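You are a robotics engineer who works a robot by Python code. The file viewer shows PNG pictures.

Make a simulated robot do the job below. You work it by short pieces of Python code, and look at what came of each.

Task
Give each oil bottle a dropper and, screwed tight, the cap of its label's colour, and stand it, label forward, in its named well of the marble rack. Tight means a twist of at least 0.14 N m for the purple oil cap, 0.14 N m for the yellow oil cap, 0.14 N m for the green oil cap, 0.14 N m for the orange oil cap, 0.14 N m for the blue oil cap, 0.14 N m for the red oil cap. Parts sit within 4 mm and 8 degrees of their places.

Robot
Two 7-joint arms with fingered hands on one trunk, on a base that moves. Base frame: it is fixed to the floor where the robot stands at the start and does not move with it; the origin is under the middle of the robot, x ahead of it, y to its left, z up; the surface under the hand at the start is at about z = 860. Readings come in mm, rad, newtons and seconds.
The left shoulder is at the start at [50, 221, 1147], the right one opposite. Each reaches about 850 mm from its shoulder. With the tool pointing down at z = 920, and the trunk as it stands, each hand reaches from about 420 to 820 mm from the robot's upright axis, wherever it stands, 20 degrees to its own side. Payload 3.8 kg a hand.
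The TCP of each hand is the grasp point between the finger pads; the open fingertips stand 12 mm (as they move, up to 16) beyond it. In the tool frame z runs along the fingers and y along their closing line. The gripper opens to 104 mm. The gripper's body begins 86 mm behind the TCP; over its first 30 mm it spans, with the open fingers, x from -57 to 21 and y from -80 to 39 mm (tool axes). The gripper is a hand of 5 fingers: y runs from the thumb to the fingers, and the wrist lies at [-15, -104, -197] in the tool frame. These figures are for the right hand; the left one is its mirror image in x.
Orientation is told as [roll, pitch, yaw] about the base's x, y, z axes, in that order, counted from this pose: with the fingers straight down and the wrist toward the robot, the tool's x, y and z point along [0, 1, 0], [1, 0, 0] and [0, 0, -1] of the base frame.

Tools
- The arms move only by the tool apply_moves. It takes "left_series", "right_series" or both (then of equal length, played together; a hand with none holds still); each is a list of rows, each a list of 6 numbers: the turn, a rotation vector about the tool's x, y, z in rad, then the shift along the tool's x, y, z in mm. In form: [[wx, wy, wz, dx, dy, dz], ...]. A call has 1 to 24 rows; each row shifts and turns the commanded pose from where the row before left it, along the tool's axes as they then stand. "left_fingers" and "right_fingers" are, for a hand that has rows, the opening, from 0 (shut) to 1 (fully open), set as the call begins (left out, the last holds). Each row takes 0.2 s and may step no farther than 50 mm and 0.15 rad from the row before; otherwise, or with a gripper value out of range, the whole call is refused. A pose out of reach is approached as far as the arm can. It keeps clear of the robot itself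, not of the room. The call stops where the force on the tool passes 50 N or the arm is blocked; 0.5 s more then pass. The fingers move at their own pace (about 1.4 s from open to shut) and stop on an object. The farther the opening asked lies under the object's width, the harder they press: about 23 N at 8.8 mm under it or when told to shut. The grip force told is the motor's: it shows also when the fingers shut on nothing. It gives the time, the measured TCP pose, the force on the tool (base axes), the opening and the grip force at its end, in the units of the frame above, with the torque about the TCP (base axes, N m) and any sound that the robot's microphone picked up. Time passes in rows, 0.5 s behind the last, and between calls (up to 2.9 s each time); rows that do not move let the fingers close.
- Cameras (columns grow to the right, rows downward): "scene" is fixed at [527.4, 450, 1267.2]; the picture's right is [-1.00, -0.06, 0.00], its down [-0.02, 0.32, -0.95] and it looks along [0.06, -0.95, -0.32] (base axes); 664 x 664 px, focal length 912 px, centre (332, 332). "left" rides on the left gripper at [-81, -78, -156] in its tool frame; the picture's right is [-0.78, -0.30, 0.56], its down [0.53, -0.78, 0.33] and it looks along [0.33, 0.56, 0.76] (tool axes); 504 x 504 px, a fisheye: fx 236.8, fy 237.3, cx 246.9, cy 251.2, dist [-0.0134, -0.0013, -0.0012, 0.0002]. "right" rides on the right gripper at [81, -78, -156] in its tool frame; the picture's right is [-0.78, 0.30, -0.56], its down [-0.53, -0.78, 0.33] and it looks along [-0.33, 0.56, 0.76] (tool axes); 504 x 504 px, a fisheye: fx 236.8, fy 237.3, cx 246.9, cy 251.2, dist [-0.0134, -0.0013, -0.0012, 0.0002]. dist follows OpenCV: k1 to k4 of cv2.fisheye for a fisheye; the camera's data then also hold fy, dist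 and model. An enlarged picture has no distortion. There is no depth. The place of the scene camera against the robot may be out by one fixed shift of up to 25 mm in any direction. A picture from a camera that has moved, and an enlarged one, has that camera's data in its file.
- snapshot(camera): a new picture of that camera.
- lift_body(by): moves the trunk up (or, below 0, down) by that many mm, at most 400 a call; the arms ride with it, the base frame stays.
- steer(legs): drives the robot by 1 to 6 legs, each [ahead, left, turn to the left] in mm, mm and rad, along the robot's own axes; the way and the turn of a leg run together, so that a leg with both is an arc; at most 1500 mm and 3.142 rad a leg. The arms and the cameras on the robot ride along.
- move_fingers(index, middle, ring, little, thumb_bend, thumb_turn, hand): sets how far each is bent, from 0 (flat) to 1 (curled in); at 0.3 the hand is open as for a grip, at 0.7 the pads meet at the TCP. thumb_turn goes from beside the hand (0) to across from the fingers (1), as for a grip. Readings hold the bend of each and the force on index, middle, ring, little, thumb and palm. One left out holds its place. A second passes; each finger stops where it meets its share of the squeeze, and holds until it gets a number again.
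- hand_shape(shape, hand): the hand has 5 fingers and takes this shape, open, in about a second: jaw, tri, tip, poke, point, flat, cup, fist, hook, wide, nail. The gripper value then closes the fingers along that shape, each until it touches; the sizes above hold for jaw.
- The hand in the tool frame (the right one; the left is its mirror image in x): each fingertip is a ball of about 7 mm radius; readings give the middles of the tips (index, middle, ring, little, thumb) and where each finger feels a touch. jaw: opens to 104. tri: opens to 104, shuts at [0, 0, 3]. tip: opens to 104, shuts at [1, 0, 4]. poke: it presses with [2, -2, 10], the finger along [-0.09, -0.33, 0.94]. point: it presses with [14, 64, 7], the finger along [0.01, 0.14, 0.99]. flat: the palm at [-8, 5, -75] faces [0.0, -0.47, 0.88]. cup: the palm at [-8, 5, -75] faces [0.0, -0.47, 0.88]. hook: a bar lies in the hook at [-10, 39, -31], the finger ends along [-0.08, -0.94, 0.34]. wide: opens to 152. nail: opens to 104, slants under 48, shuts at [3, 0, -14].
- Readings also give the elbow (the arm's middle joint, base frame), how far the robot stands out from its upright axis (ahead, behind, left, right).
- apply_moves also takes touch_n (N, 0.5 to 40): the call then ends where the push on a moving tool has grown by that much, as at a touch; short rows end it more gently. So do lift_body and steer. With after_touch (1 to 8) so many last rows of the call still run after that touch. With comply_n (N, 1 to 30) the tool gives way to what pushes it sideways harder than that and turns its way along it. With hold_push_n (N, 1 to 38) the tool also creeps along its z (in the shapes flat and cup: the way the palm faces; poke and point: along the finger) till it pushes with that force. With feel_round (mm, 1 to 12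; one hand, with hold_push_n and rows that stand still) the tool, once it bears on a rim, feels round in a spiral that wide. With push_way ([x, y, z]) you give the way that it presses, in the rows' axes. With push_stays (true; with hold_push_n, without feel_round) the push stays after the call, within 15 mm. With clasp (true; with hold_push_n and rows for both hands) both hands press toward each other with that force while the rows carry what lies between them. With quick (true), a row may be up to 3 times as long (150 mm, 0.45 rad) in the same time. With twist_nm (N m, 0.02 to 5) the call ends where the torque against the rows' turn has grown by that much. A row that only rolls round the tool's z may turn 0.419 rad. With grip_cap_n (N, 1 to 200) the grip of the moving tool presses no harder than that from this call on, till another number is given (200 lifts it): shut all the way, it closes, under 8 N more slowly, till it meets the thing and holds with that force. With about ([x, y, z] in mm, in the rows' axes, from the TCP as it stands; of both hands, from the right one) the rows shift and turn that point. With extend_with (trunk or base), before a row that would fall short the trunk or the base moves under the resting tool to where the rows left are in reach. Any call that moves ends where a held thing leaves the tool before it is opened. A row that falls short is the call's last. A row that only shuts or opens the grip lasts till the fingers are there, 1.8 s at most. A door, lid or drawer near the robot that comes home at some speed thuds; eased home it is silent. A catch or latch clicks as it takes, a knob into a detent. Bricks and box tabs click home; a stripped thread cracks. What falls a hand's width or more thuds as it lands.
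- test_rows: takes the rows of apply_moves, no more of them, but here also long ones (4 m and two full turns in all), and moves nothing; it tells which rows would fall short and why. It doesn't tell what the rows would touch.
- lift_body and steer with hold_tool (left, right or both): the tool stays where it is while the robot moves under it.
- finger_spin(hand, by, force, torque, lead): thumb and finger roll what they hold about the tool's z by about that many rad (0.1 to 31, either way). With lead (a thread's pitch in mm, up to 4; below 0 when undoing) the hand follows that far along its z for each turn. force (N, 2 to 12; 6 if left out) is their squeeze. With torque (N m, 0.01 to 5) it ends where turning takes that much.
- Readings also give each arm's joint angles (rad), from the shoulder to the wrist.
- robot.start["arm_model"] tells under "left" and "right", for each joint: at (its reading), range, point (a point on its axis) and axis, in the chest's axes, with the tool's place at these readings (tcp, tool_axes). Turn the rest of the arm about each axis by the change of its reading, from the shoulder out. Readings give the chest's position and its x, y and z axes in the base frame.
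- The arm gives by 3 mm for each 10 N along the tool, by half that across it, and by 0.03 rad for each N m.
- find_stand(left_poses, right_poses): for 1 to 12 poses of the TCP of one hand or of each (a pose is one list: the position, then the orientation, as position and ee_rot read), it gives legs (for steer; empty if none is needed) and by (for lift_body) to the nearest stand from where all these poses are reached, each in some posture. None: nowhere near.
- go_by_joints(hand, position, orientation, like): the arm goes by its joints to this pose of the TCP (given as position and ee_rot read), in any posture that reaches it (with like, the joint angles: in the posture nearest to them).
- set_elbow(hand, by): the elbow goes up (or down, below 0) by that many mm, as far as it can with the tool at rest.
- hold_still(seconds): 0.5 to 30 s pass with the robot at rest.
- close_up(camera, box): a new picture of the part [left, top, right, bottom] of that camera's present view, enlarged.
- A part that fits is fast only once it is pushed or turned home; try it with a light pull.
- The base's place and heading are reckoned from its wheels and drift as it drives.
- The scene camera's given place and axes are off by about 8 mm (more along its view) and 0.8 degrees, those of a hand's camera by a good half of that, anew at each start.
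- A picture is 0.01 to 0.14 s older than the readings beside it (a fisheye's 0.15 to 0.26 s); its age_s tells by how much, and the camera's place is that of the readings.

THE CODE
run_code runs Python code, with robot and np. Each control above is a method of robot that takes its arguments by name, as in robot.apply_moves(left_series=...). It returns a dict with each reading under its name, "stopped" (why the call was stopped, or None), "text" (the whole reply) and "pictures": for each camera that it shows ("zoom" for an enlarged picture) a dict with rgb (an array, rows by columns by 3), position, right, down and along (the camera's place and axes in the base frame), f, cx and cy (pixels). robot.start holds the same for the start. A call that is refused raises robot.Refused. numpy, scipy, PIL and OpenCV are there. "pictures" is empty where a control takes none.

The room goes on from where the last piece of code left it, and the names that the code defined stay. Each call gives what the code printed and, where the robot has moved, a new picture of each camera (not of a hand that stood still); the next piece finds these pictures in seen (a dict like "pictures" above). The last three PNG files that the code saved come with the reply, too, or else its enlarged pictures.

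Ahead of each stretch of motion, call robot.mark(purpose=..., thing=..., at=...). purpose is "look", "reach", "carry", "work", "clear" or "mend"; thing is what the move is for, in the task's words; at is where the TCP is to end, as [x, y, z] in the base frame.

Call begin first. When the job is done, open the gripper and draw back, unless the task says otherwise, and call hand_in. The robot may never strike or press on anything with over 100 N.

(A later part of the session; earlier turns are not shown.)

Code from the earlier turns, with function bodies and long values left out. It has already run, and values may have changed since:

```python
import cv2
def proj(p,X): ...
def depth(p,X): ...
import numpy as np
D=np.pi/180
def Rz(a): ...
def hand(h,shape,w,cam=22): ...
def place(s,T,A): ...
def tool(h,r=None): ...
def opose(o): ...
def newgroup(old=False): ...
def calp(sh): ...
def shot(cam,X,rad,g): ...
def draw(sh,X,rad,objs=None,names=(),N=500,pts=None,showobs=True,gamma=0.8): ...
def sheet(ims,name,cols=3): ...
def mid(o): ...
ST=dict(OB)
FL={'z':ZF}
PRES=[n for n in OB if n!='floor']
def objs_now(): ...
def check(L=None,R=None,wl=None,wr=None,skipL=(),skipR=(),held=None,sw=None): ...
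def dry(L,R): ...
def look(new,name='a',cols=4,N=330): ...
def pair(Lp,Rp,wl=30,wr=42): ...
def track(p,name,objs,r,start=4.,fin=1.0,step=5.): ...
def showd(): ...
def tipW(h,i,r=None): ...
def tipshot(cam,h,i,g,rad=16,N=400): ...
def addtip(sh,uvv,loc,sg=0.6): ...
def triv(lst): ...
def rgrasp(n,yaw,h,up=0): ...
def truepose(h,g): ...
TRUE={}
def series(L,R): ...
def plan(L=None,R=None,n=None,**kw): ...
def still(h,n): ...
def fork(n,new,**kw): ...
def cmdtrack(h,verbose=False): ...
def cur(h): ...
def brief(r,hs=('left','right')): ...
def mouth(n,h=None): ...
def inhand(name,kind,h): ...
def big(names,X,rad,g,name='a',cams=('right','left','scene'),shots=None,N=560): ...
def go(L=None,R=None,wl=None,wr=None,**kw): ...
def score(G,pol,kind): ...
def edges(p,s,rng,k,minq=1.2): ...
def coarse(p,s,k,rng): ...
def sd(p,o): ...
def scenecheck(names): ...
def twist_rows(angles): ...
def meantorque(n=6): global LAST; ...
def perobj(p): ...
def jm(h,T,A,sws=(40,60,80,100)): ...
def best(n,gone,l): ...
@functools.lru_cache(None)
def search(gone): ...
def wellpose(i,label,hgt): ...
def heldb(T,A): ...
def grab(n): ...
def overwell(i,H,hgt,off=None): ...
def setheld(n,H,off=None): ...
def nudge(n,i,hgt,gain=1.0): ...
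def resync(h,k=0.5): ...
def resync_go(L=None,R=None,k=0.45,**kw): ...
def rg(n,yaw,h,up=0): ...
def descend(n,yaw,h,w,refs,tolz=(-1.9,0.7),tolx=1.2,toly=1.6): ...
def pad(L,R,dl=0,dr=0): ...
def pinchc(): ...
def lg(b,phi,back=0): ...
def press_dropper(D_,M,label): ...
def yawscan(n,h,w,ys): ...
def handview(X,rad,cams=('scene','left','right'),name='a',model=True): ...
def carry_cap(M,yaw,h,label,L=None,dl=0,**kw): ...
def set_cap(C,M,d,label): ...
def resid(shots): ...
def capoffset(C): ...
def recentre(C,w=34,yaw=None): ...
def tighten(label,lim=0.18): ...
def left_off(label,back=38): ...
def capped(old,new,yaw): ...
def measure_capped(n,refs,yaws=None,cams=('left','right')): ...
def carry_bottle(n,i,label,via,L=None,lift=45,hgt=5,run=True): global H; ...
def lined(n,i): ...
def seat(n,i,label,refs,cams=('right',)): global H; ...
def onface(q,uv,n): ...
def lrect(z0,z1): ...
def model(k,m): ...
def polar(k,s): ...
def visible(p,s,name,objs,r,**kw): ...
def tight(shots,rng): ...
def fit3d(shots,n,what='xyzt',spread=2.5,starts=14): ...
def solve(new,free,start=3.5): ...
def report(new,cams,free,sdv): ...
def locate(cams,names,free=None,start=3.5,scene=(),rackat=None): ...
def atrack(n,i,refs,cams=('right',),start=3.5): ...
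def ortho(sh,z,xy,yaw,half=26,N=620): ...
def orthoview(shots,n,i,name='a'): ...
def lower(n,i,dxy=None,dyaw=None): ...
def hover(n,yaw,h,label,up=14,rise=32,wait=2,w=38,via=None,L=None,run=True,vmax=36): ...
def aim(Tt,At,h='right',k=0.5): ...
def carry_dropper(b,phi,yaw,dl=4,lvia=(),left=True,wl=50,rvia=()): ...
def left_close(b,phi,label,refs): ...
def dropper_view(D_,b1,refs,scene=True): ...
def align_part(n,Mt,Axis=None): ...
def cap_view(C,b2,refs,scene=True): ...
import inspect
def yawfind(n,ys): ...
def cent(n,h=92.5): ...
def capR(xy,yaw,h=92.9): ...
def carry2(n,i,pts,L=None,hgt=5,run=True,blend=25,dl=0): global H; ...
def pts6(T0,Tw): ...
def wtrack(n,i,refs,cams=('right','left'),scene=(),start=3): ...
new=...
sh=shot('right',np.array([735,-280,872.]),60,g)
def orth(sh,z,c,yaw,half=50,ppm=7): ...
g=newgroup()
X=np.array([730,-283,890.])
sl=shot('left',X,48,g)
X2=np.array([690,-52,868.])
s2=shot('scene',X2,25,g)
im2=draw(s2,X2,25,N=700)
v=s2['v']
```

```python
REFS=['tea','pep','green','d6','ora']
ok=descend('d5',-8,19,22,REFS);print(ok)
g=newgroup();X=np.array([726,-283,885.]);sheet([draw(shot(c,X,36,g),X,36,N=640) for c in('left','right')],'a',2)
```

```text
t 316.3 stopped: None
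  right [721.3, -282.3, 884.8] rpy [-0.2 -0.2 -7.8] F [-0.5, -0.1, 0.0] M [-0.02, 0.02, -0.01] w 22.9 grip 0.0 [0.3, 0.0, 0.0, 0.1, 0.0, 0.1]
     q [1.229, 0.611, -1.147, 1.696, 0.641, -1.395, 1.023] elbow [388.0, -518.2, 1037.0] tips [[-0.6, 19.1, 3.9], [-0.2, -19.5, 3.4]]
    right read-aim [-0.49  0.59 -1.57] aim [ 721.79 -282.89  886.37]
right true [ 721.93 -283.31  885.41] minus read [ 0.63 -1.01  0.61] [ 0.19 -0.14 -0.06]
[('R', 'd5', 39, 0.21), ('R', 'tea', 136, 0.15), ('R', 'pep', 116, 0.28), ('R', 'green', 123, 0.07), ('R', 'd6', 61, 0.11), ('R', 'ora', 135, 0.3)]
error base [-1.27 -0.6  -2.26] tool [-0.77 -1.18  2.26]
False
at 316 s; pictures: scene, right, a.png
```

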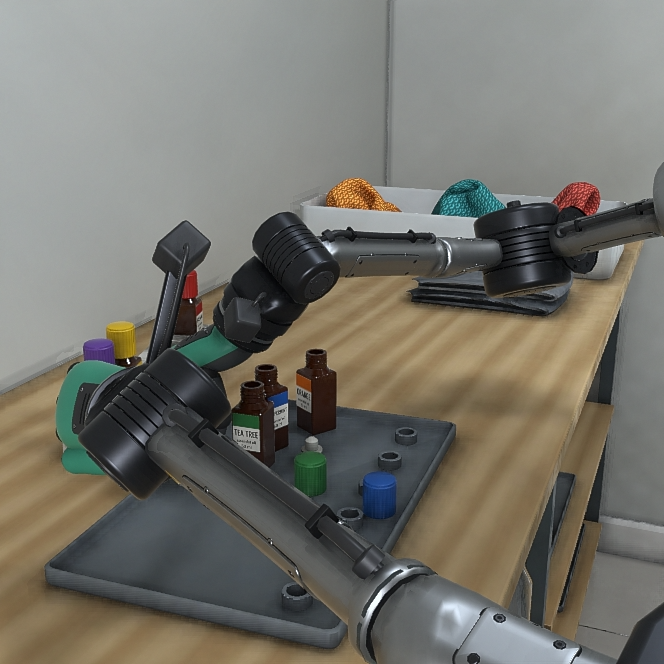

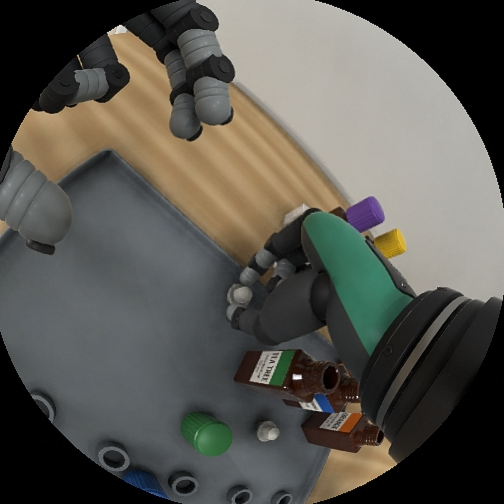

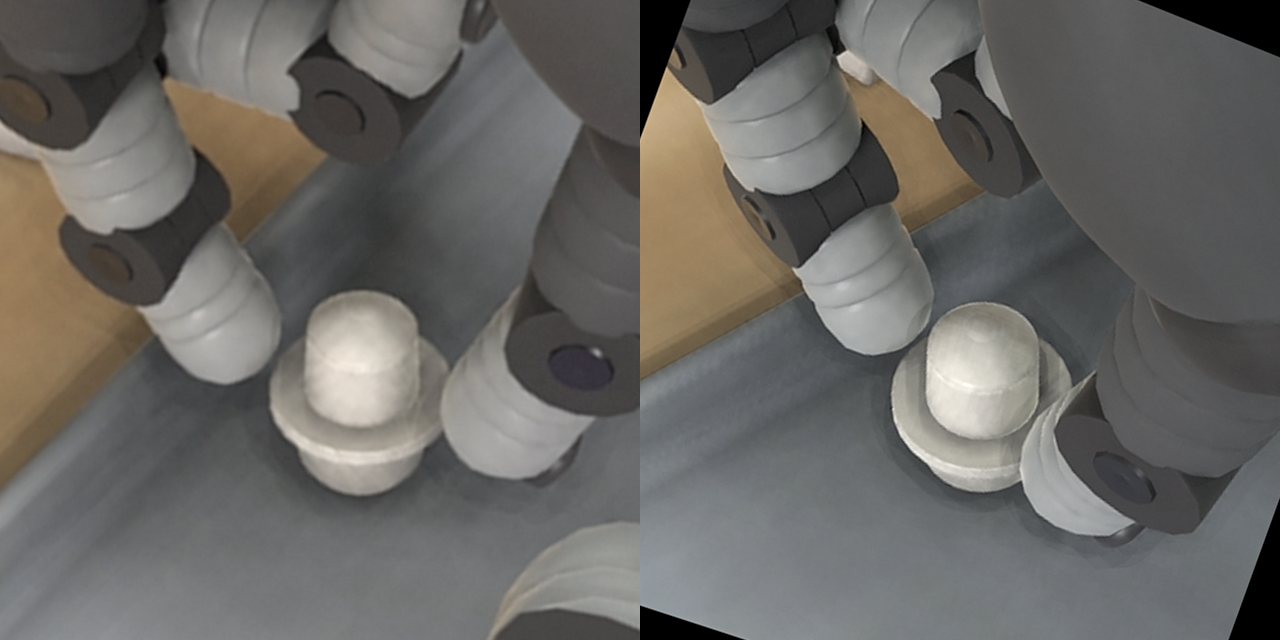

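```python
def trim(n,yaw,h,refs,gain=0.8,**kw):
    Tt,At=rgrasp(n,yaw,h);e=Tt-TRUE['right'][0];Tc,Ac=cur('right')
    go(None,[(Tc+gain*e,Ac)]*2,**kw);new=locate(['right'],[n]+refs,start=2.5)
    e=TRUE['right'][0]-Tt;et=e@At;print('error base',e,'tool',et);return e,et
e,et=trim('d5',-8,19,REFS,gain=0.7)
if -1.7<e[2]<0.7 and abs(et[0])<1.1 and abs(et[1])<1.7:
    r=go(None,still('right',3),wr=0,grip_cap_n=10)
g=newgroup();X=np.array([726,-283,885.]);sheet([draw(shot(c,X,36,g),X,36,N=640) for c in('left','right')],'a',2)
```

```text
t 316.7 stopped: None
  right [722.3, -280.9, 886.8] rpy [-0.2 -0.2 -7.8] F [0.9, 0.5, 0.1] M [0.01, 0.02, 0.02] w 23.5 grip 0.1 [0.1, 0.0, 0.1, 0.0, 0.1, 0.0]
     q [1.234, 0.606, -1.145, 1.693, 0.642, -1.396, 1.021] elbow [387.7, -518.4, 1036.6] tips [[-0.6, 19.1, 3.9], [-0.2, -19.5, 3.4]]
    right read-aim [-0.23  1.39 -0.69] aim [ 722.53 -282.29  887.49]
right true [ 721.1  -282.54  886.17] minus read [-1.2  -1.64 -0.63] [ 0.13 -0.1  -0.07]
[('R', 'd5', 33, 0.21), ('R', 'tea', 144, 0.16), ('R', 'pep', 111, 0.31), ('R', 'green', 120, 0.09), ('R', 'd6', 59, 0.12), ('R', 'ora', 136, 0.27)]
error base [-2.11  0.17 -1.5 ] tool [-0.12 -2.11  1.5 ]
at 317 s; pictures: scene, a.png
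```

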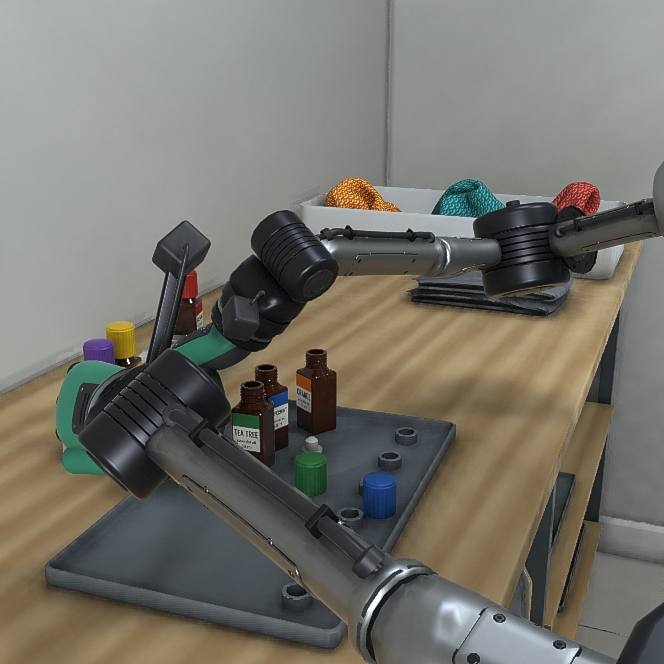

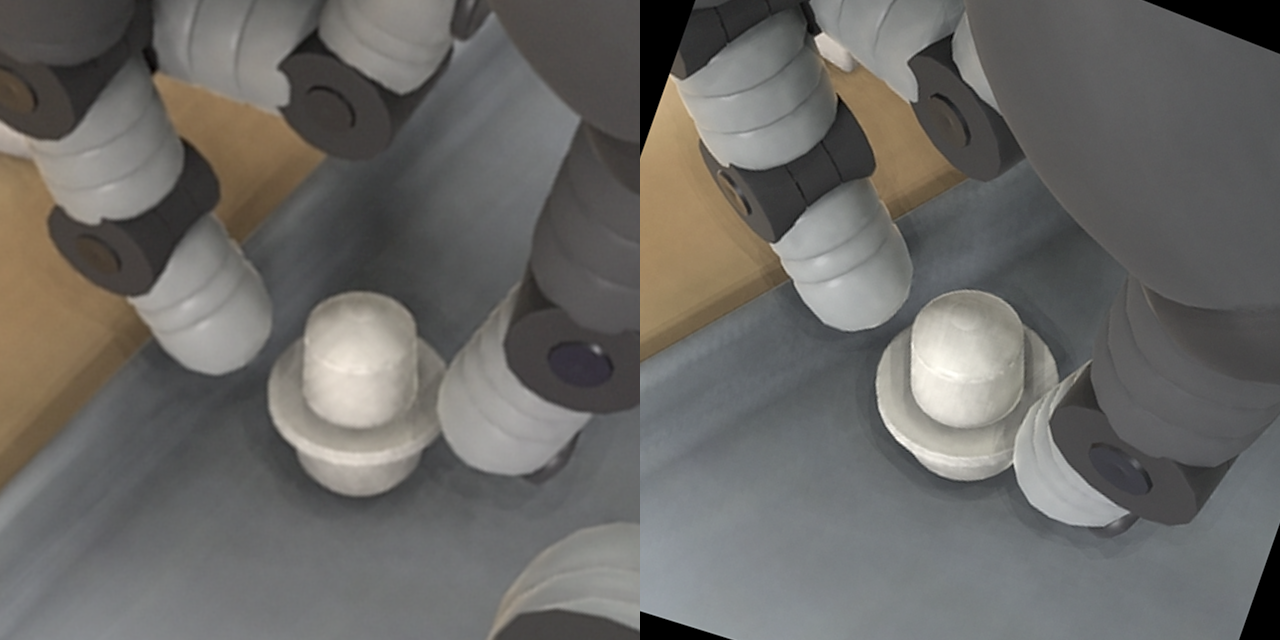

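```python
new=locate(['right'],['d5']+REFS,start=2.5);print(TRUE['right'][0]-rgrasp('d5',-8,19)[0])
r=go(None,still('right',3),wr=0,grip_cap_n=10)
new=locate(['right','left'],['d5']+REFS,free={'d5':'xzt'});big(['d5'],mid(ST['d5']),30,new[0]['g'],shots=new,cams=('right','left'))
```

```text
right true [ 721.09 -282.54  886.16] minus read [-1.21 -1.64 -0.64] [ 0.13 -0.1  -0.07]
[('R', 'd5', 33, 0.21), ('R', 'tea', 143, 0.16), ('R', 'pep', 111, 0.31), ('R', 'green', 120, 0.09), ('R', 'd6', 59, 0.12), ('R', 'ora', 136, 0.27)]
[-2.11  0.17 -1.51]
t 318.2 stopped: None
  right [722.2, -280.8, 887.0] rpy [-0.2 -0.3 -7.8] F [-0.1, 0.4, 1.0] M [0.0, -0.01, -0.02] w 10.5 grip 4.2 [8.0, 0.0, 0.0, 0.0, 7.1, 0.1]
     q [1.234, 0.606, -1.145, 1.693, 0.641, -1.398, 1.021] elbow [387.7, -518.4, 1036.6] tips [[1.4, 11.3, 3.9], [0.5, -11.0, 3.0]]
  > left_mean force: [0.14, -0.1, 0.24]
  > right_mean force: [0.25, -0.04, 0.2]
  > right_touch: [[-1.1, 6.5, 4.5], -, -, -, [0.4, -6.0, 3.3]]
    right read-aim [-0.33  1.49 -0.49] aim [ 722.53 -282.29  887.49]
right true [ 721.67 -281.43  887.39] minus read [-0.53 -0.63  0.39] [ 0.1  -0.07 -0.05]
left true [ 707.84 -170.61  990.47] minus read [1.34 0.09 0.57] [ 0.03 -0.1  -0.  ]
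[('R', 'd5', 37, 0.05), ('R', 'tea', 142, 0.18), ('R', 'pep', 117, 0.33), ('R', 'green', 119, 0.08), ('R', 'd6', 55, 0.08), ('R', 'ora', 139, 0.29), ('L', 'd5', 25, 0.1), ('L', 'tea', 147, 0.2), ('L', 'pep', 60, 0.36), ('L', 'green', 83, 0.09), ('L', 'd6', 40, 0.11), ('L', 'ora', 91, 0.14)]
d5 [ 723.22 -283.33] z 865.07 yaw 0 tilt [1.24 2.34]
at 318 s; pictures: scene, right, a.png
```

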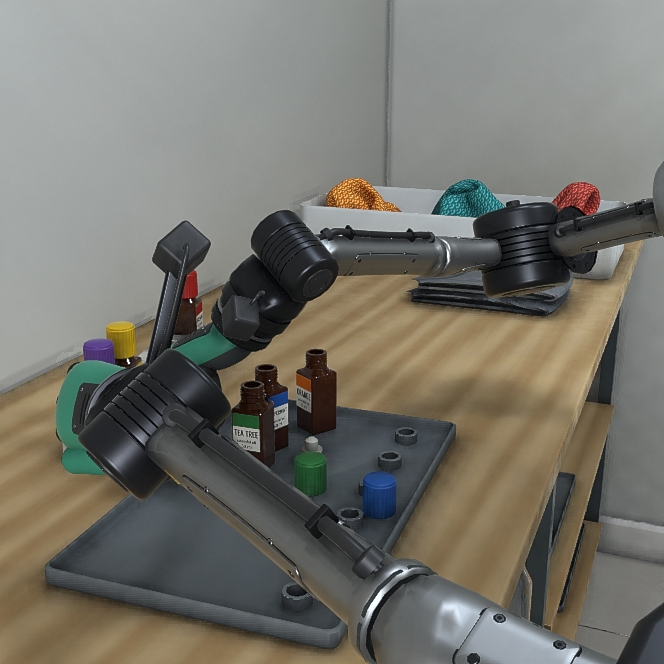

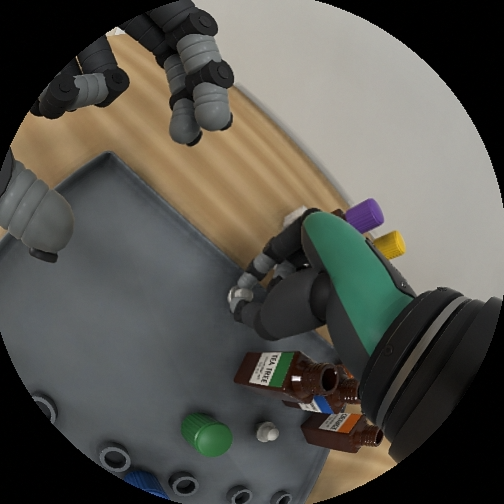

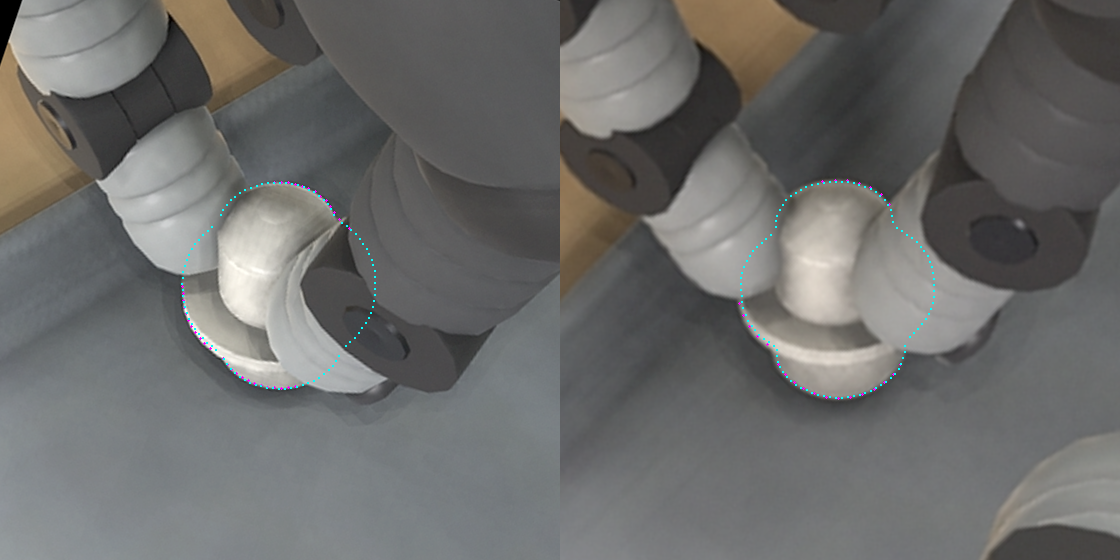

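```python
PRES.remove('d5')
L,R,ok=carry_dropper('tea',-107,-8,left=False)
if ok:
    robot.mark(purpose='carry',thing='dropper to the tea tree oil bottle',at=R[-1][0].round().tolist())
    resync_go(None,R);inhand('D4','d',18.7);fork('tea','tea1',tilt=np.zeros(2));REFS=['pep','green','d6','ora','blue']
    print(PRES)
    def dview(D_,b1,refs,scene=True,btilt=False):
        new=locate(['left','right'],[D_,b1]+refs,free={D_:'xzt',b1:'xt' if btilt else 'x'},scene=[D_,b1] if scene else []);M=mouth(b1)
        print('== stem-mouth',opose(ST[D_])[0]-M);big([D_,b1],M,36,new[0]['g'],shots=new);return M
    M=dview('D4','tea1',REFS)
```

```text
9
right sw 70 clear [(21, 'tea'), (23, 'tea'), (32, 'tea'), (45, 'tea'), (43, 'tea'), (23, 'tea'), (18, 'tea'), (11, 'tea'), (9, 'tea')] 
   joint margin [0.6, 0.57, 0.52, 0.47, 0.43, 0.4, 0.39, 0.4, 0.41]
hand-hand [42, 57, 78, 84, 92, 109, 121, 124, 124]
['every row is in reach']
t 320.4 stopped: None
  right [658.6, -316.6, 978.8] rpy [-0.2 -0.3 -7.8] F [-0.1, -0.8, 1.2] M [0.02, 0.0, -0.01] w 8.1 grip 4.6 [3.3, 0.1, 0.0, 0.0, 3.6, 0.1]
     q [1.307, 0.813, -1.019, 2.004, 0.829, -1.593, 1.03] elbow [360.6, -564.3, 1069.9] tips [[1.4, 11.3, 3.9], [0.3, -10.6, 2.8]]
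  > right_touch: [[-1.3, 7.2, 5.1], -, -, -, [-0.5, -6.2, 4.0]]
    right read-aim [-0.98  0.8  -0.54] aim [ 659.58 -317.4   979.34]
['tea1', 'pep', 'ora', 'd4', 'd6', 'r1', 'r2', 'r3', 'r5', 'r6', 'green', 'blue', 'orange', 'r4', 'rack', 'lav3', 'lemon3', 'rose3', 'D4']
left true [ 708.07 -170.72  989.39] minus read [ 1.37  0.08 -0.41] [-0.14  0.04 -0.  ]
right true [ 658.48 -316.57  979.79] minus read [-0.12  0.03  0.99] [-0.04 -0.16  0.05]
[('L', 'D4', 31, 0.12), ('L', 'tea1', 194, 0.17), ('L', 'pep', 88, 0.3), ('L', 'green', 83, 0.07), ('L', 'd6', 40, 0.08), ('L', 'ora', 127, 0.24), ('L', 'blue', 72, 0.08), ('R', 'D4', 31, 0.1), ('R', 'tea1', 216, 0.18), ('R', 'pep', 70, 0.14), ('R', 'green', 96, 0.04), ('R', 'd6', 38, 0.09), ('R', 'ora', 232, 0.27), ('R', 'blue', 80, 0.08), ('S', 'D4', 49, 0.2), ('S', 'tea1', 308, 0.15)]
D4 [ 659.51 -320.25] z 956.12 yaw 0 tilt [-2.29  1.81]
tea1 [ 661.51 -317.3 ] z 865.07 yaw 73.0 tilt [0. 0.]
== stem-mouth [-2.   -2.95  5.88]
at 320 s; pictures: scene, right, a.png
```

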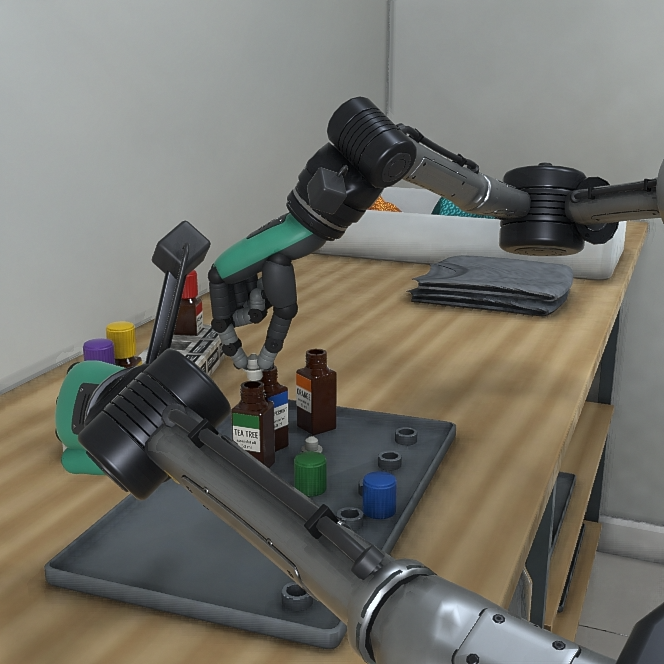

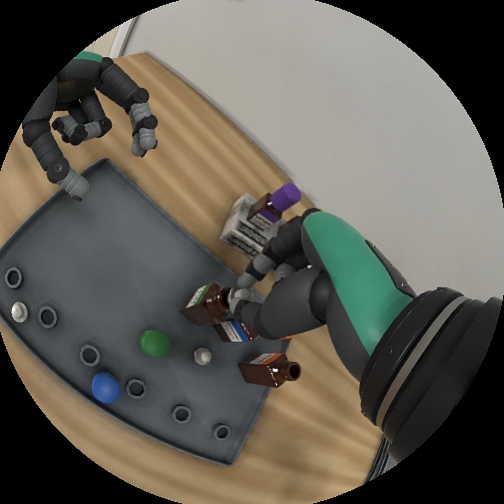

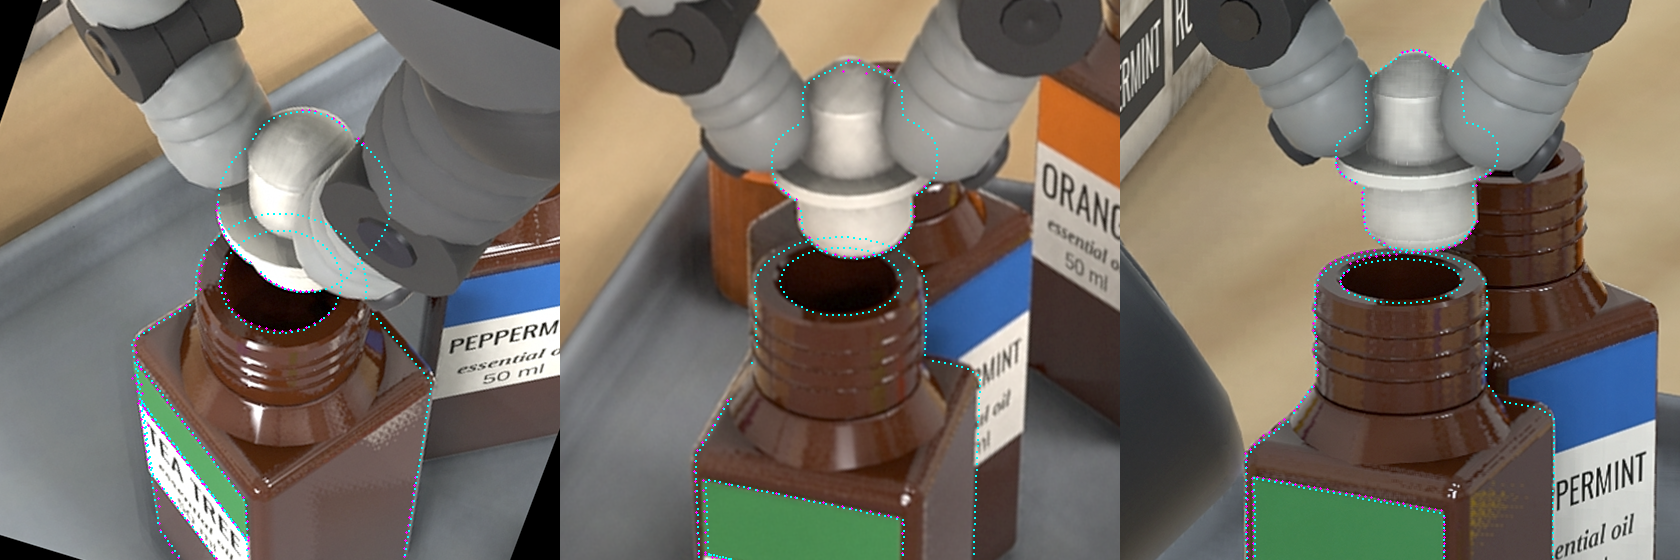

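```python
def shiftpart(n,Mt,gain=0.85):
    To,Ao=opose(ST[n]);T,A=TRUE['right'][:2];Tc,Ac=cur('right');Hh=grab(n);off=T-tool('right')[0]
    d=(Mt-(To+Ao[:,2]*2-[0,0,2]))*[gain,gain,1]
    _,R=plan(R=[(Tc+d,Ac)],n=3);go(None,R);setheld(n,Hh,off)
shiftpart('D4',M+[0,0,3.5]);M=dview('D4','tea1',REFS)
```

```text
t 321.3 stopped: None
  right [661.5, -315.2, 976.6] rpy [-0.1 -0.2 -7.9] F [-0.3, -0.3, 0.6] M [0.0, 0.02, 0.0] w 8.1 grip 4.8 [3.4, 0.1, 0.0, 0.1, 3.7, 0.0]
     q [1.306, 0.801, -1.025, 1.991, 0.82, -1.592, 1.031] elbow [360.5, -562.4, 1071.9] tips [[1.4, 11.3, 3.9], [0.3, -10.6, 2.8]]
  > right_touch: [[-0.1, 6.7, 5.8], -, -, -, [-1.3, -5.9, 3.7]]
    right read-aim [ 0.72 -0.6  -0.12] aim [ 660.78 -314.6   976.72]
left true [ 707.84 -170.68  989.53] minus read [ 1.24  0.02 -0.27] [-0.12 -0.02  0.01]
right true [ 661.69 -314.86  977.37] minus read [0.19 0.34 0.77] [0.   0.01 0.16]
[('L', 'D4', 31, 0.19), ('L', 'tea1', 193, 0.15), ('L', 'pep', 95, 0.31), ('L', 'green', 83, 0.06), ('L', 'd6', 38, 0.07), ('L', 'ora', 128, 0.23), ('L', 'blue', 72, 0.08), ('R', 'D4', 36, 0.08), ('R', 'tea1', 204, 0.18), ('R', 'pep', 78, 0.17), ('R', 'green', 98, 0.05), ('R', 'd6', 38, 0.09), ('R', 'ora', 257, 0.29), ('R', 'blue', 81, 0.08), ('S', 'D4', 54, 0.11), ('S', 'tea1', 293, 0.14)]
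D4 [ 661.63 -317.04] z 953.53 yaw -0.2 tilt [-0.34  2.24]
tea1 [ 661.5  -317.26] z 865.07 yaw 73.0 tilt [0. 0.]
== stem-mouth [0.13 0.22 3.28]
at 321 s; pictures: scene, a.png
```

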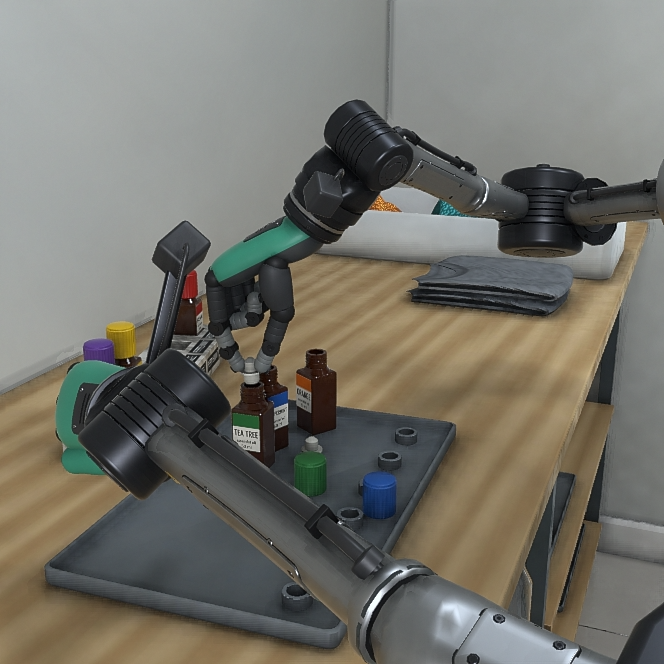

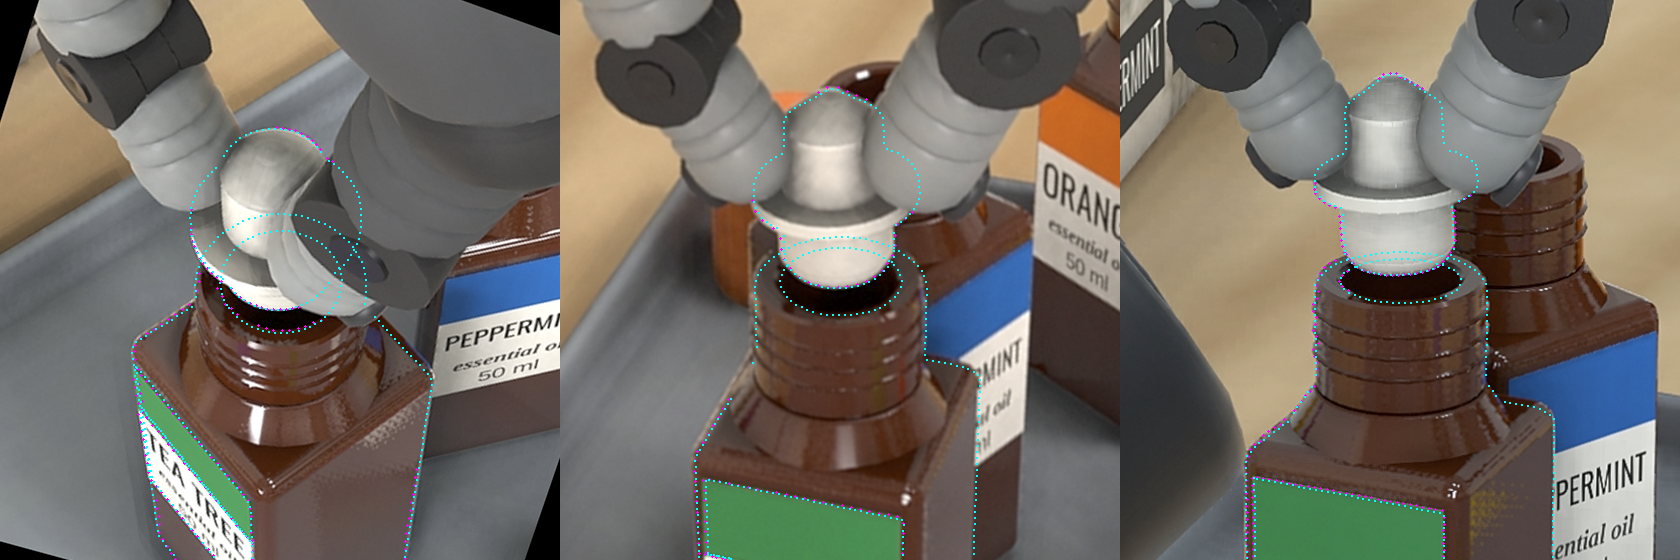

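```python
ok=press_dropper('D4',M,'tea tree');print(ok)
if ok:
    PRES.remove('D4');fork('tea1','tea2',k='B')
    new=locate(['left','right'],['tea2']+REFS,free={'tea2':'xyzt'},scene=['tea2']);big(['tea2'],mouth('tea2'),36,new[0]['g'],shots=new)
```

```text
t 323.8 stopped: stopped in row 10 (right hand): the force on the tool changed by as much as was asked; the commanded pose now lies on the row's line, as far along as the tool got
  right [659.9, -314.8, 962.1] rpy [-0.1 -0.2 -7.9] F [0.2, 0.4, 0.9] M [-0.03, 0.0, 0.04] w 9.0 grip 6.7 [5.9, 0.0, 0.0, 0.0, 6.0, 0.0]
     q [1.279, 0.806, -1.035, 1.995, 0.798, -1.567, 1.037] elbow [358.5, -562.2, 1066.4] tips [[0.1, 10.5, 4.1], [0.5, -11.5, 2.7]]
  > right_touch: [[-1.4, 6.9, 5.6], -, -, -, [0.2, -5.6, 3.9]]
  > heard: snap
  > stopped in row 10 (right hand): the force on the tool changed by as much as was asked; the commanded pose now lies on the row's line, as far along as the tool got
    right read-aim [-0.85  0.22 -0.34] aim [ 660.75 -315.02  962.44]
stem in by 11.217854073319813
t 324.9 stopped: None
  right [661.0, -313.9, 965.8] rpy [ 0.  -0.1 -8. ] F [1.0, 0.0, -0.6] M [0.0, -0.01, -0.01] w 7.8 grip 4.7 [3.4, 0.1, 0.1, 0.0, 3.4, 0.1]
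     q [1.285, 0.806, -1.031, 1.995, 0.803, -1.574, 1.035] elbow [357.6, -559.9, 1065.6] tips [[1.3, 11.3, 4.4], [1.2, -11.1, 3.1]]
  > left_mean force: [0.0, -0.14, 0.02]
  > right_mean force: [0.41, 0.14, -0.71]
  > right_touch: [[-0.9, 6.1, 5.7], -, -, -, [0.0, -5.6, 3.1]]
    right read-aim [0.25 1.12 0.56] aim [ 660.75 -315.02  965.24]
True
left true [ 707.74 -170.98  989.88] minus read [ 1.04 -0.18 -0.02] [-0.04 -0.08 -0.  ]
right true [ 661.26 -313.65  965.03] minus read [ 0.26  0.25 -0.77] [-0.07 -0.03  0.13]
[('L', 'tea2', 194, 0.19), ('L', 'pep', 103, 0.3), ('L', 'green', 83, 0.07), ('L', 'd6', 40, 0.04), ('L', 'ora', 91, 0.15), ('L', 'blue', 72, 0.05), ('R', 'tea2', 170, 0.07), ('R', 'pep', 47, 0.15), ('R', 'green', 102, 0.09), ('R', 'd6', 36, 0.08), ('R', 'ora', 258, 0.29), ('R', 'blue', 85, 0.08), ('S', 'tea2', 253, 0.15)]
tea2 [ 659.26 -315.87] z 867.33 yaw 71.5 tilt [0.37 1.71]
at 325 s; pictures: scene, right, a.png
```

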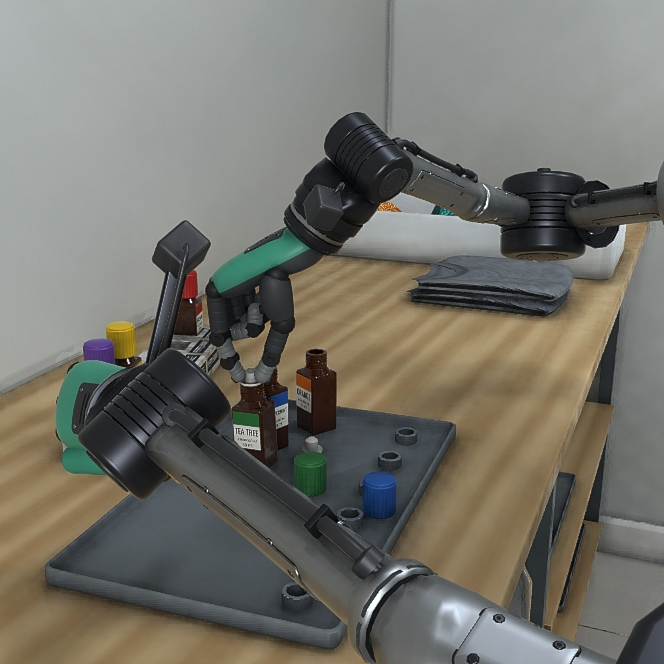

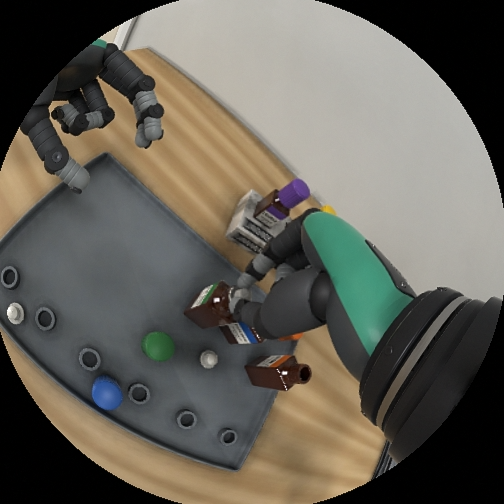

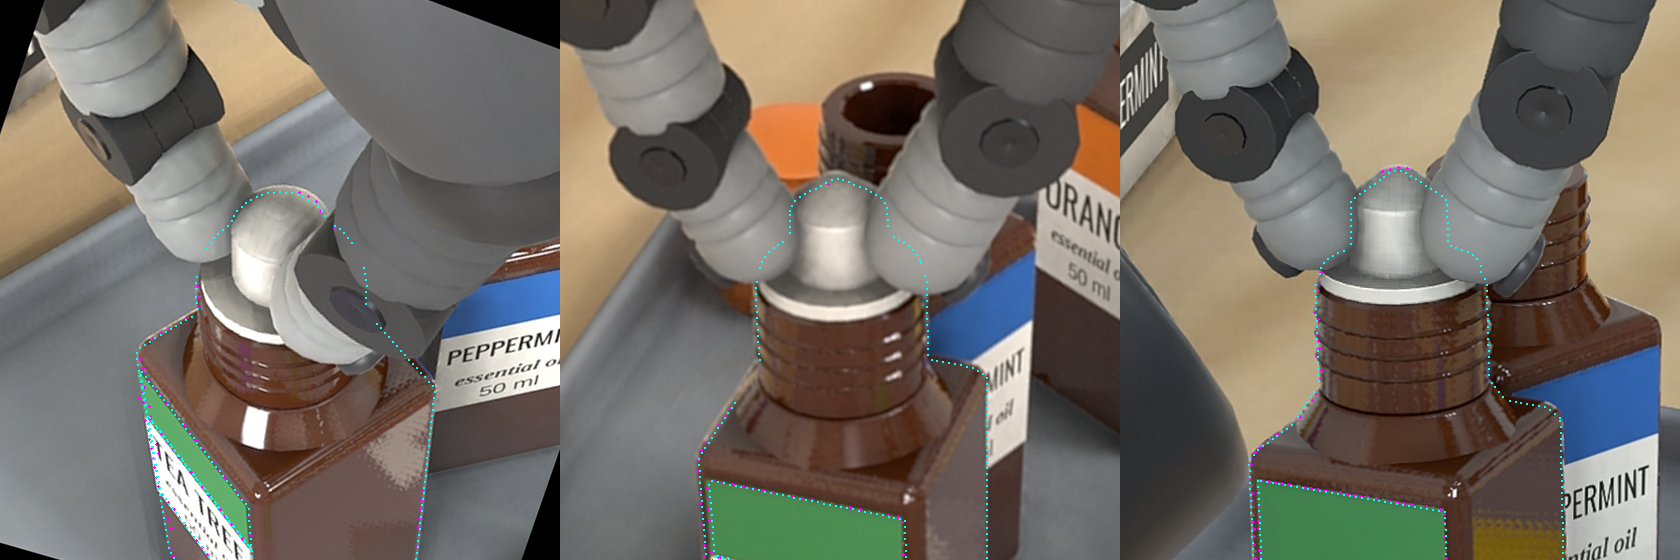

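```python
T0,A0_=cur('right');d=np.array([-0.8,-0.8,0])
r=go(None,[(T0+d*k+[0,0,-z],A0_) for k,z in ((0.5,1.2),(1,2.3),(1,3.0))],touch_n=2)
new=locate(['left','right'],['tea2']+REFS,free={'tea2':'xyzt'},scene=['tea2'])
yawscan('green',21,41,range(-25,16,5));yawscan('green',23,37,range(-25,16,5));yawscan('green',21,41,range(80,126,10))
hover('green',-6,21,'green oil cap',up=20,rise=24,wait=1,w=40,run=False)
big(['tea2'],mid(ST['tea2']),60,new[0]['g'],shots=new)
```

```text
t 325.9 stopped: None
  right [660.4, -315.6, 964.5] rpy [ 0.  -0.2 -8. ] F [-0.2, 0.4, 0.8] M [0.02, 0.01, 0.0] w 7.8 grip 4.4 [3.7, 0.0, 0.0, 0.1, 3.9, 0.0]
     q [1.279, 0.808, -1.031, 1.998, 0.799, -1.571, 1.038] elbow [357.1, -565.9, 1065.3] tips [[1.3, 11.3, 4.4], [0.4, -10.6, 2.4]]
  > right_touch: [[0.4, 7.1, 4.7], -, -, -, [-0.1, -5.9, 3.7]]
    right read-aim [0.45 0.22 2.26] aim [ 659.95 -315.82  962.24]
left true [ 707.71 -171.02  989.88] minus read [ 1.21 -0.22 -0.02] [-0.03 -0.05 -0.01]
right true [ 660.45 -314.85  963.87] minus read [ 0.05  0.75 -0.63] [0.02 0.05 0.1 ]
[('L', 'tea2', 198, 0.14), ('L', 'pep', 101, 0.3), ('L', 'green', 83, 0.05), ('L', 'd6', 40, 0.08), ('L', 'ora', 89, 0.15), ('L', 'blue', 72, 0.07), ('R', 'tea2', 167, 0.09), ('R', 'pep', 57, 0.13), ('R', 'green', 103, 0.06), ('R', 'd6', 37, 0.09), ('R', 'ora', 251, 0.29), ('R', 'blue', 85, 0.08), ('S', 'tea2', 253, 0.15)]
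tea2 [ 658.08 -315.99] z 865.71 yaw 71.3 tilt [0.46 2.01]
green [(-25, -3, 'tea2', 14, 89, 0.39), (-20, 0, 'tea2', 13, 98, 0.37), (-15, 4, 'tea2', 11, 100, 0.35), (-10, 6, 'tea2', 11, 98, 0.34), (-5, 6, 'tea2', 10, 96, 0.33), (0, 5, 'tea2', 10, 93, 0.33), (5, 4, 'tea2', 10, 91, 0.33), (10, 2, 'tea2', 11, 89, 0.33), (15, 0, 'tea2', 11, 88, 0.34)]
green [(-25, -2, 'tea2', 16, 90, 0.39), (-20, 1, 'tea2', 15, 99, 0.37), (-15, 4, 'tea2', 14, 100, 0.35), (-10, 6, 'tea2', 13, 98, 0.34), (-5, 6, 'tea2', 13, 95, 0.33), (0, 5, 'tea2', 13, 93, 0.33), (5, 4, 'tea2', 13, 91, 0.33), (10, 2, 'tea2', 13, 89, 0.33), (15, 0, 'tea2', 14, 87, 0.34)]
green [(80, 2, 'tea2', 33, 79, 0.73), (90, 5, 'tea2', 29, 76, 0.81), (100, 10, 'tea2', 25, 73, 0.71), (110, 13, 'tea2', 23, 69, 0.6), (120, 8, 'tea2', 22, 67, 0.58)]
9
right sw 70 clear [(10, 'tea2'), (12, 'tea2'), (13, 'tea2'), (16, 'tea2'), (29, 'tea2'), (19, 'tea2'), (11, 'tea2'), (10, 'tea2'), (9, 'green')] 
   joint margin [0.43, 0.42, 0.37, 0.32, 0.29, 0.31, 0.31, 0.32, 0.32]
hand-hand [119, 120, 118, 113, 105, 101, 99, 97, 97]
at 326 s; pictures: scene, a.png
```

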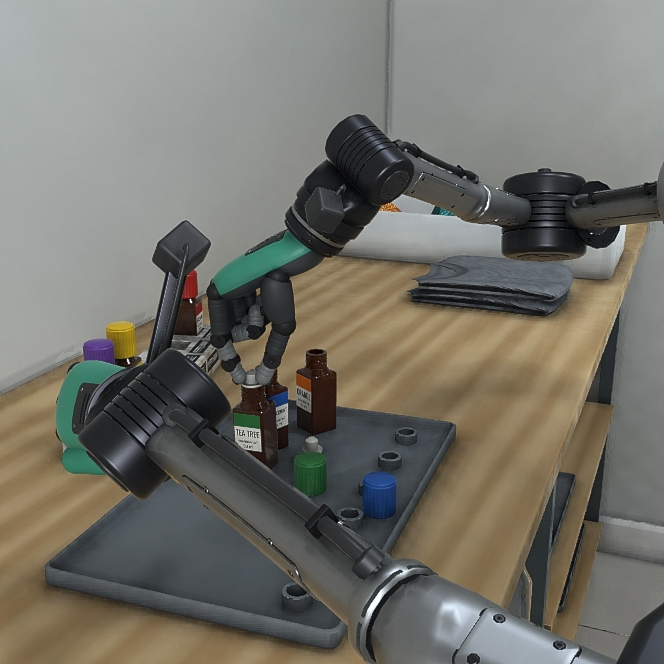

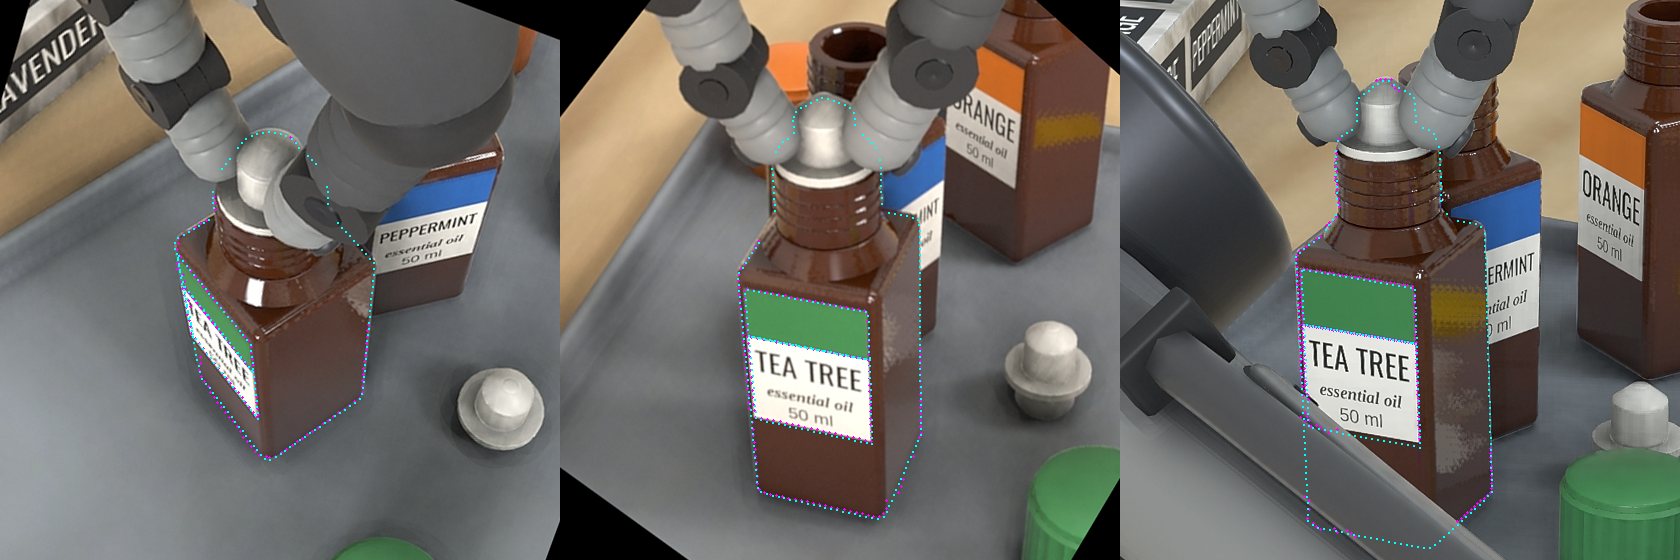

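```python
ST['tea2'].update(z=FL['z'],tilt=np.zeros(2),xy=np.array([658.1,-316.0]))
for w in (36,40):
  for y in (-15,-10,-5,0,5,105,110):
    T,A=rgrasp('green',y,22);s0=hand('right','tip',w);s=place(s0,T,A);d=sd(s,ST['tea2']);j=np.argsort(d)[:2]
    print(w,y,[(round(float(d[k]),1),s0[k].round().tolist(),s[k,2].round()) for k in j])
```

```text
36 -15 [(4.2, [4.0, 44.0, -35.0, 8.0], np.float64(925.0)), (4.2, [4.0, 44.0, -35.0, 8.0], np.float64(925.0))]
36 -10 [(6.1, [-10.0, 33.0, -38.0, 9.0], np.float64(929.0)), (6.3, [-10.0, 33.0, -34.0, 9.0], np.float64(924.0))]
36 -5 [(6.0, [-10.0, 33.0, -38.0, 9.0], np.float64(929.0)), (6.2, [-10.0, 33.0, -34.0, 9.0], np.float64(924.0))]
36 0 [(4.9, [-28.0, 28.0, -37.0, 9.0], np.float64(927.0)), (5.2, [-28.0, 28.0, -32.0, 8.0], np.float64(923.0))]
36 5 [(3.5, [-28.0, 28.0, -37.0, 9.0], np.float64(927.0)), (3.8, [-28.0, 28.0, -32.0, 8.0], np.float64(923.0))]
36 105 [(13.2, [-38.0, -12.0, -48.0, 8.0], np.float64(938.0)), (13.5, [-38.0, -9.0, -44.0, 8.0], np.float64(934.0))]
36 110 [(13.5, [0.0, -38.0, -43.0, 12.0], np.float64(934.0)), (13.7, [0.0, -38.0, -39.0, 11.0], np.float64(929.0))]
40 -15 [(3.7, [3.0, 44.0, -31.0, 8.0], np.float64(922.0)), (3.7, [3.0, 42.0, -27.0, 8.0], np.float64(917.0))]
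40 -10 [(6.1, [-10.0, 33.0, -38.0, 9.0], np.float64(929.0)), (6.3, [-10.0, 33.0, -34.0, 9.0], np.float64(924.0))]
40 -5 [(6.0, [-10.0, 33.0, -38.0, 9.0], np.float64(929.0)), (6.2, [-10.0, 33.0, -34.0, 9.0], np.float64(924.0))]
40 0 [(4.9, [-28.0, 28.0, -37.0, 9.0], np.float64(927.0)), (5.2, [-28.0, 28.0, -32.0, 8.0], np.float64(923.0))]
40 5 [(3.5, [-28.0, 28.0, -37.0, 9.0], np.float64(927.0)), (3.8, [-28.0, 28.0, -32.0, 8.0], np.float64(923.0))]
40 105 [(13.2, [-38.0, -12.0, -48.0, 8.0], np.float64(938.0)), (13.5, [-38.0, -9.0, -44.0, 8.0], np.float64(934.0))]
40 110 [(13.4, [0.0, -38.0, -43.0, 12.0], np.float64(934.0)), (13.5, [0.0, -38.0, -39.0, 11.0], np.float64(929.0))]
at 326 s; pictures: none, as the robot has not moved
```

```python
def hover2(n,yaw,h,label,up,z,wait,w,bias=(0,0),via=None,L=None,vmax=30,dl=0):
    T0,A0_=cur('right');Tt,At=rg(n,yaw,h,up=up);Tt=Tt+np.r_[bias,0]
    _,R=plan(R=[(np.r_[T0[:2],z],A0_)]+(via or [])+[(np.r_[Tt[:2],z],At),(Tt,At)],blend=18,vmax=vmax);R=still('right',wait)+R
    if L: L,R=pad(L,R,dl=dl)
    print(len(R));check(L,R,wr=w,skipR=['floor'],skipL=['floor']);return L,R,dry(L,R)
L,R,ok=hover2('green',-8,21,'green oil cap',22,990,2,39,bias=(-2,1))
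if ok:
    robot.mark(purpose='reach',thing='green oil cap',at=rgrasp('green',-8,21)[0].round().tolist());resync_go(None,R,wr=39,k=0.6)
    REFS=['pep','d6','ora','blue','r4']
    new=locate(['right','left'],['green','tea2']+REFS,free={'tea2':'xy'});print('err',TRUE['right'][0]-rgrasp('green',-8,21,22)[0])
    X=np.array([635,-295,935.]);g=new[0]['g'];sheet([draw(shot(c,X,55,g),X,55,ST,['tea2','green'],N=620) for c in('left','scene','right')],'a',3)
```

```text
11
right sw 70 clear [(10, 'tea2'), (10, 'tea2'), (12, 'tea2'), (18, 'tea2'), (16, 'tea2'), (29, 'tea2'), (29, 'tea2'), (22, 'tea2'), (13, 'tea2'), (11, 'tea2'), (9, 'green')] 
   joint margin [0.43, 0.43, 0.42, 0.38, 0.32, 0.26, 0.27, 0.31, 0.31, 0.31, 0.31]
hand-hand [119, 119, 120, 120, 116, 113, 104, 102, 100, 98, 98]
['every row is in reach']
t 329.5 stopped: None
  right [600.4, -276.4, 911.9] rpy [ 0.3  0.2 -7.8] F [-0.5, 0.2, 0.1] M [0.03, 0.01, 0.03] w 39.0 grip 0.1 [0.1, 0.0, 0.0, 0.0, 0.1, 0.0]
     q [1.173, 0.822, -1.122, 2.204, 0.675, -1.607, 1.236] elbow [347.0, -564.7, 1041.8] tips [[0.6, 27.1, 3.7], [0.6, -27.3, 2.2]]
    right read-aim [ 0.04 -0.31 -0.27] aim [ 600.36 -276.09  912.17]
right true [ 600.23 -277.26  912.48] minus read [-0.17 -0.86  0.58] [-0.06  0.03  0.11]
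left true [ 707.69 -171.02  990.05] minus read [ 1.09 -0.32  0.15] [ 0.02 -0.11  0.01]
[('R', 'green', 140, 0.07), ('R', 'tea2', 10, 0.02), ('R', 'ora', 24, 0.04), ('R', 'blue', 129, 0.04), ('R', 'r4', 65, 0.37), ('L', 'green', 83, 0.08), ('L', 'tea2', 186, 0.22), ('L', 'pep', 74, 0.2), ('L', 'd6', 29, 0.14), ('L', 'blue', 72, 0.07), ('L', 'r4', 44, 0.54)]
tea2 [ 658.14 -316.32] z 865.07 yaw 71.1 tilt [0. 0.]
err [-3.33 -0.17  0.81]
at 329 s; pictures: scene, right, a.png
```

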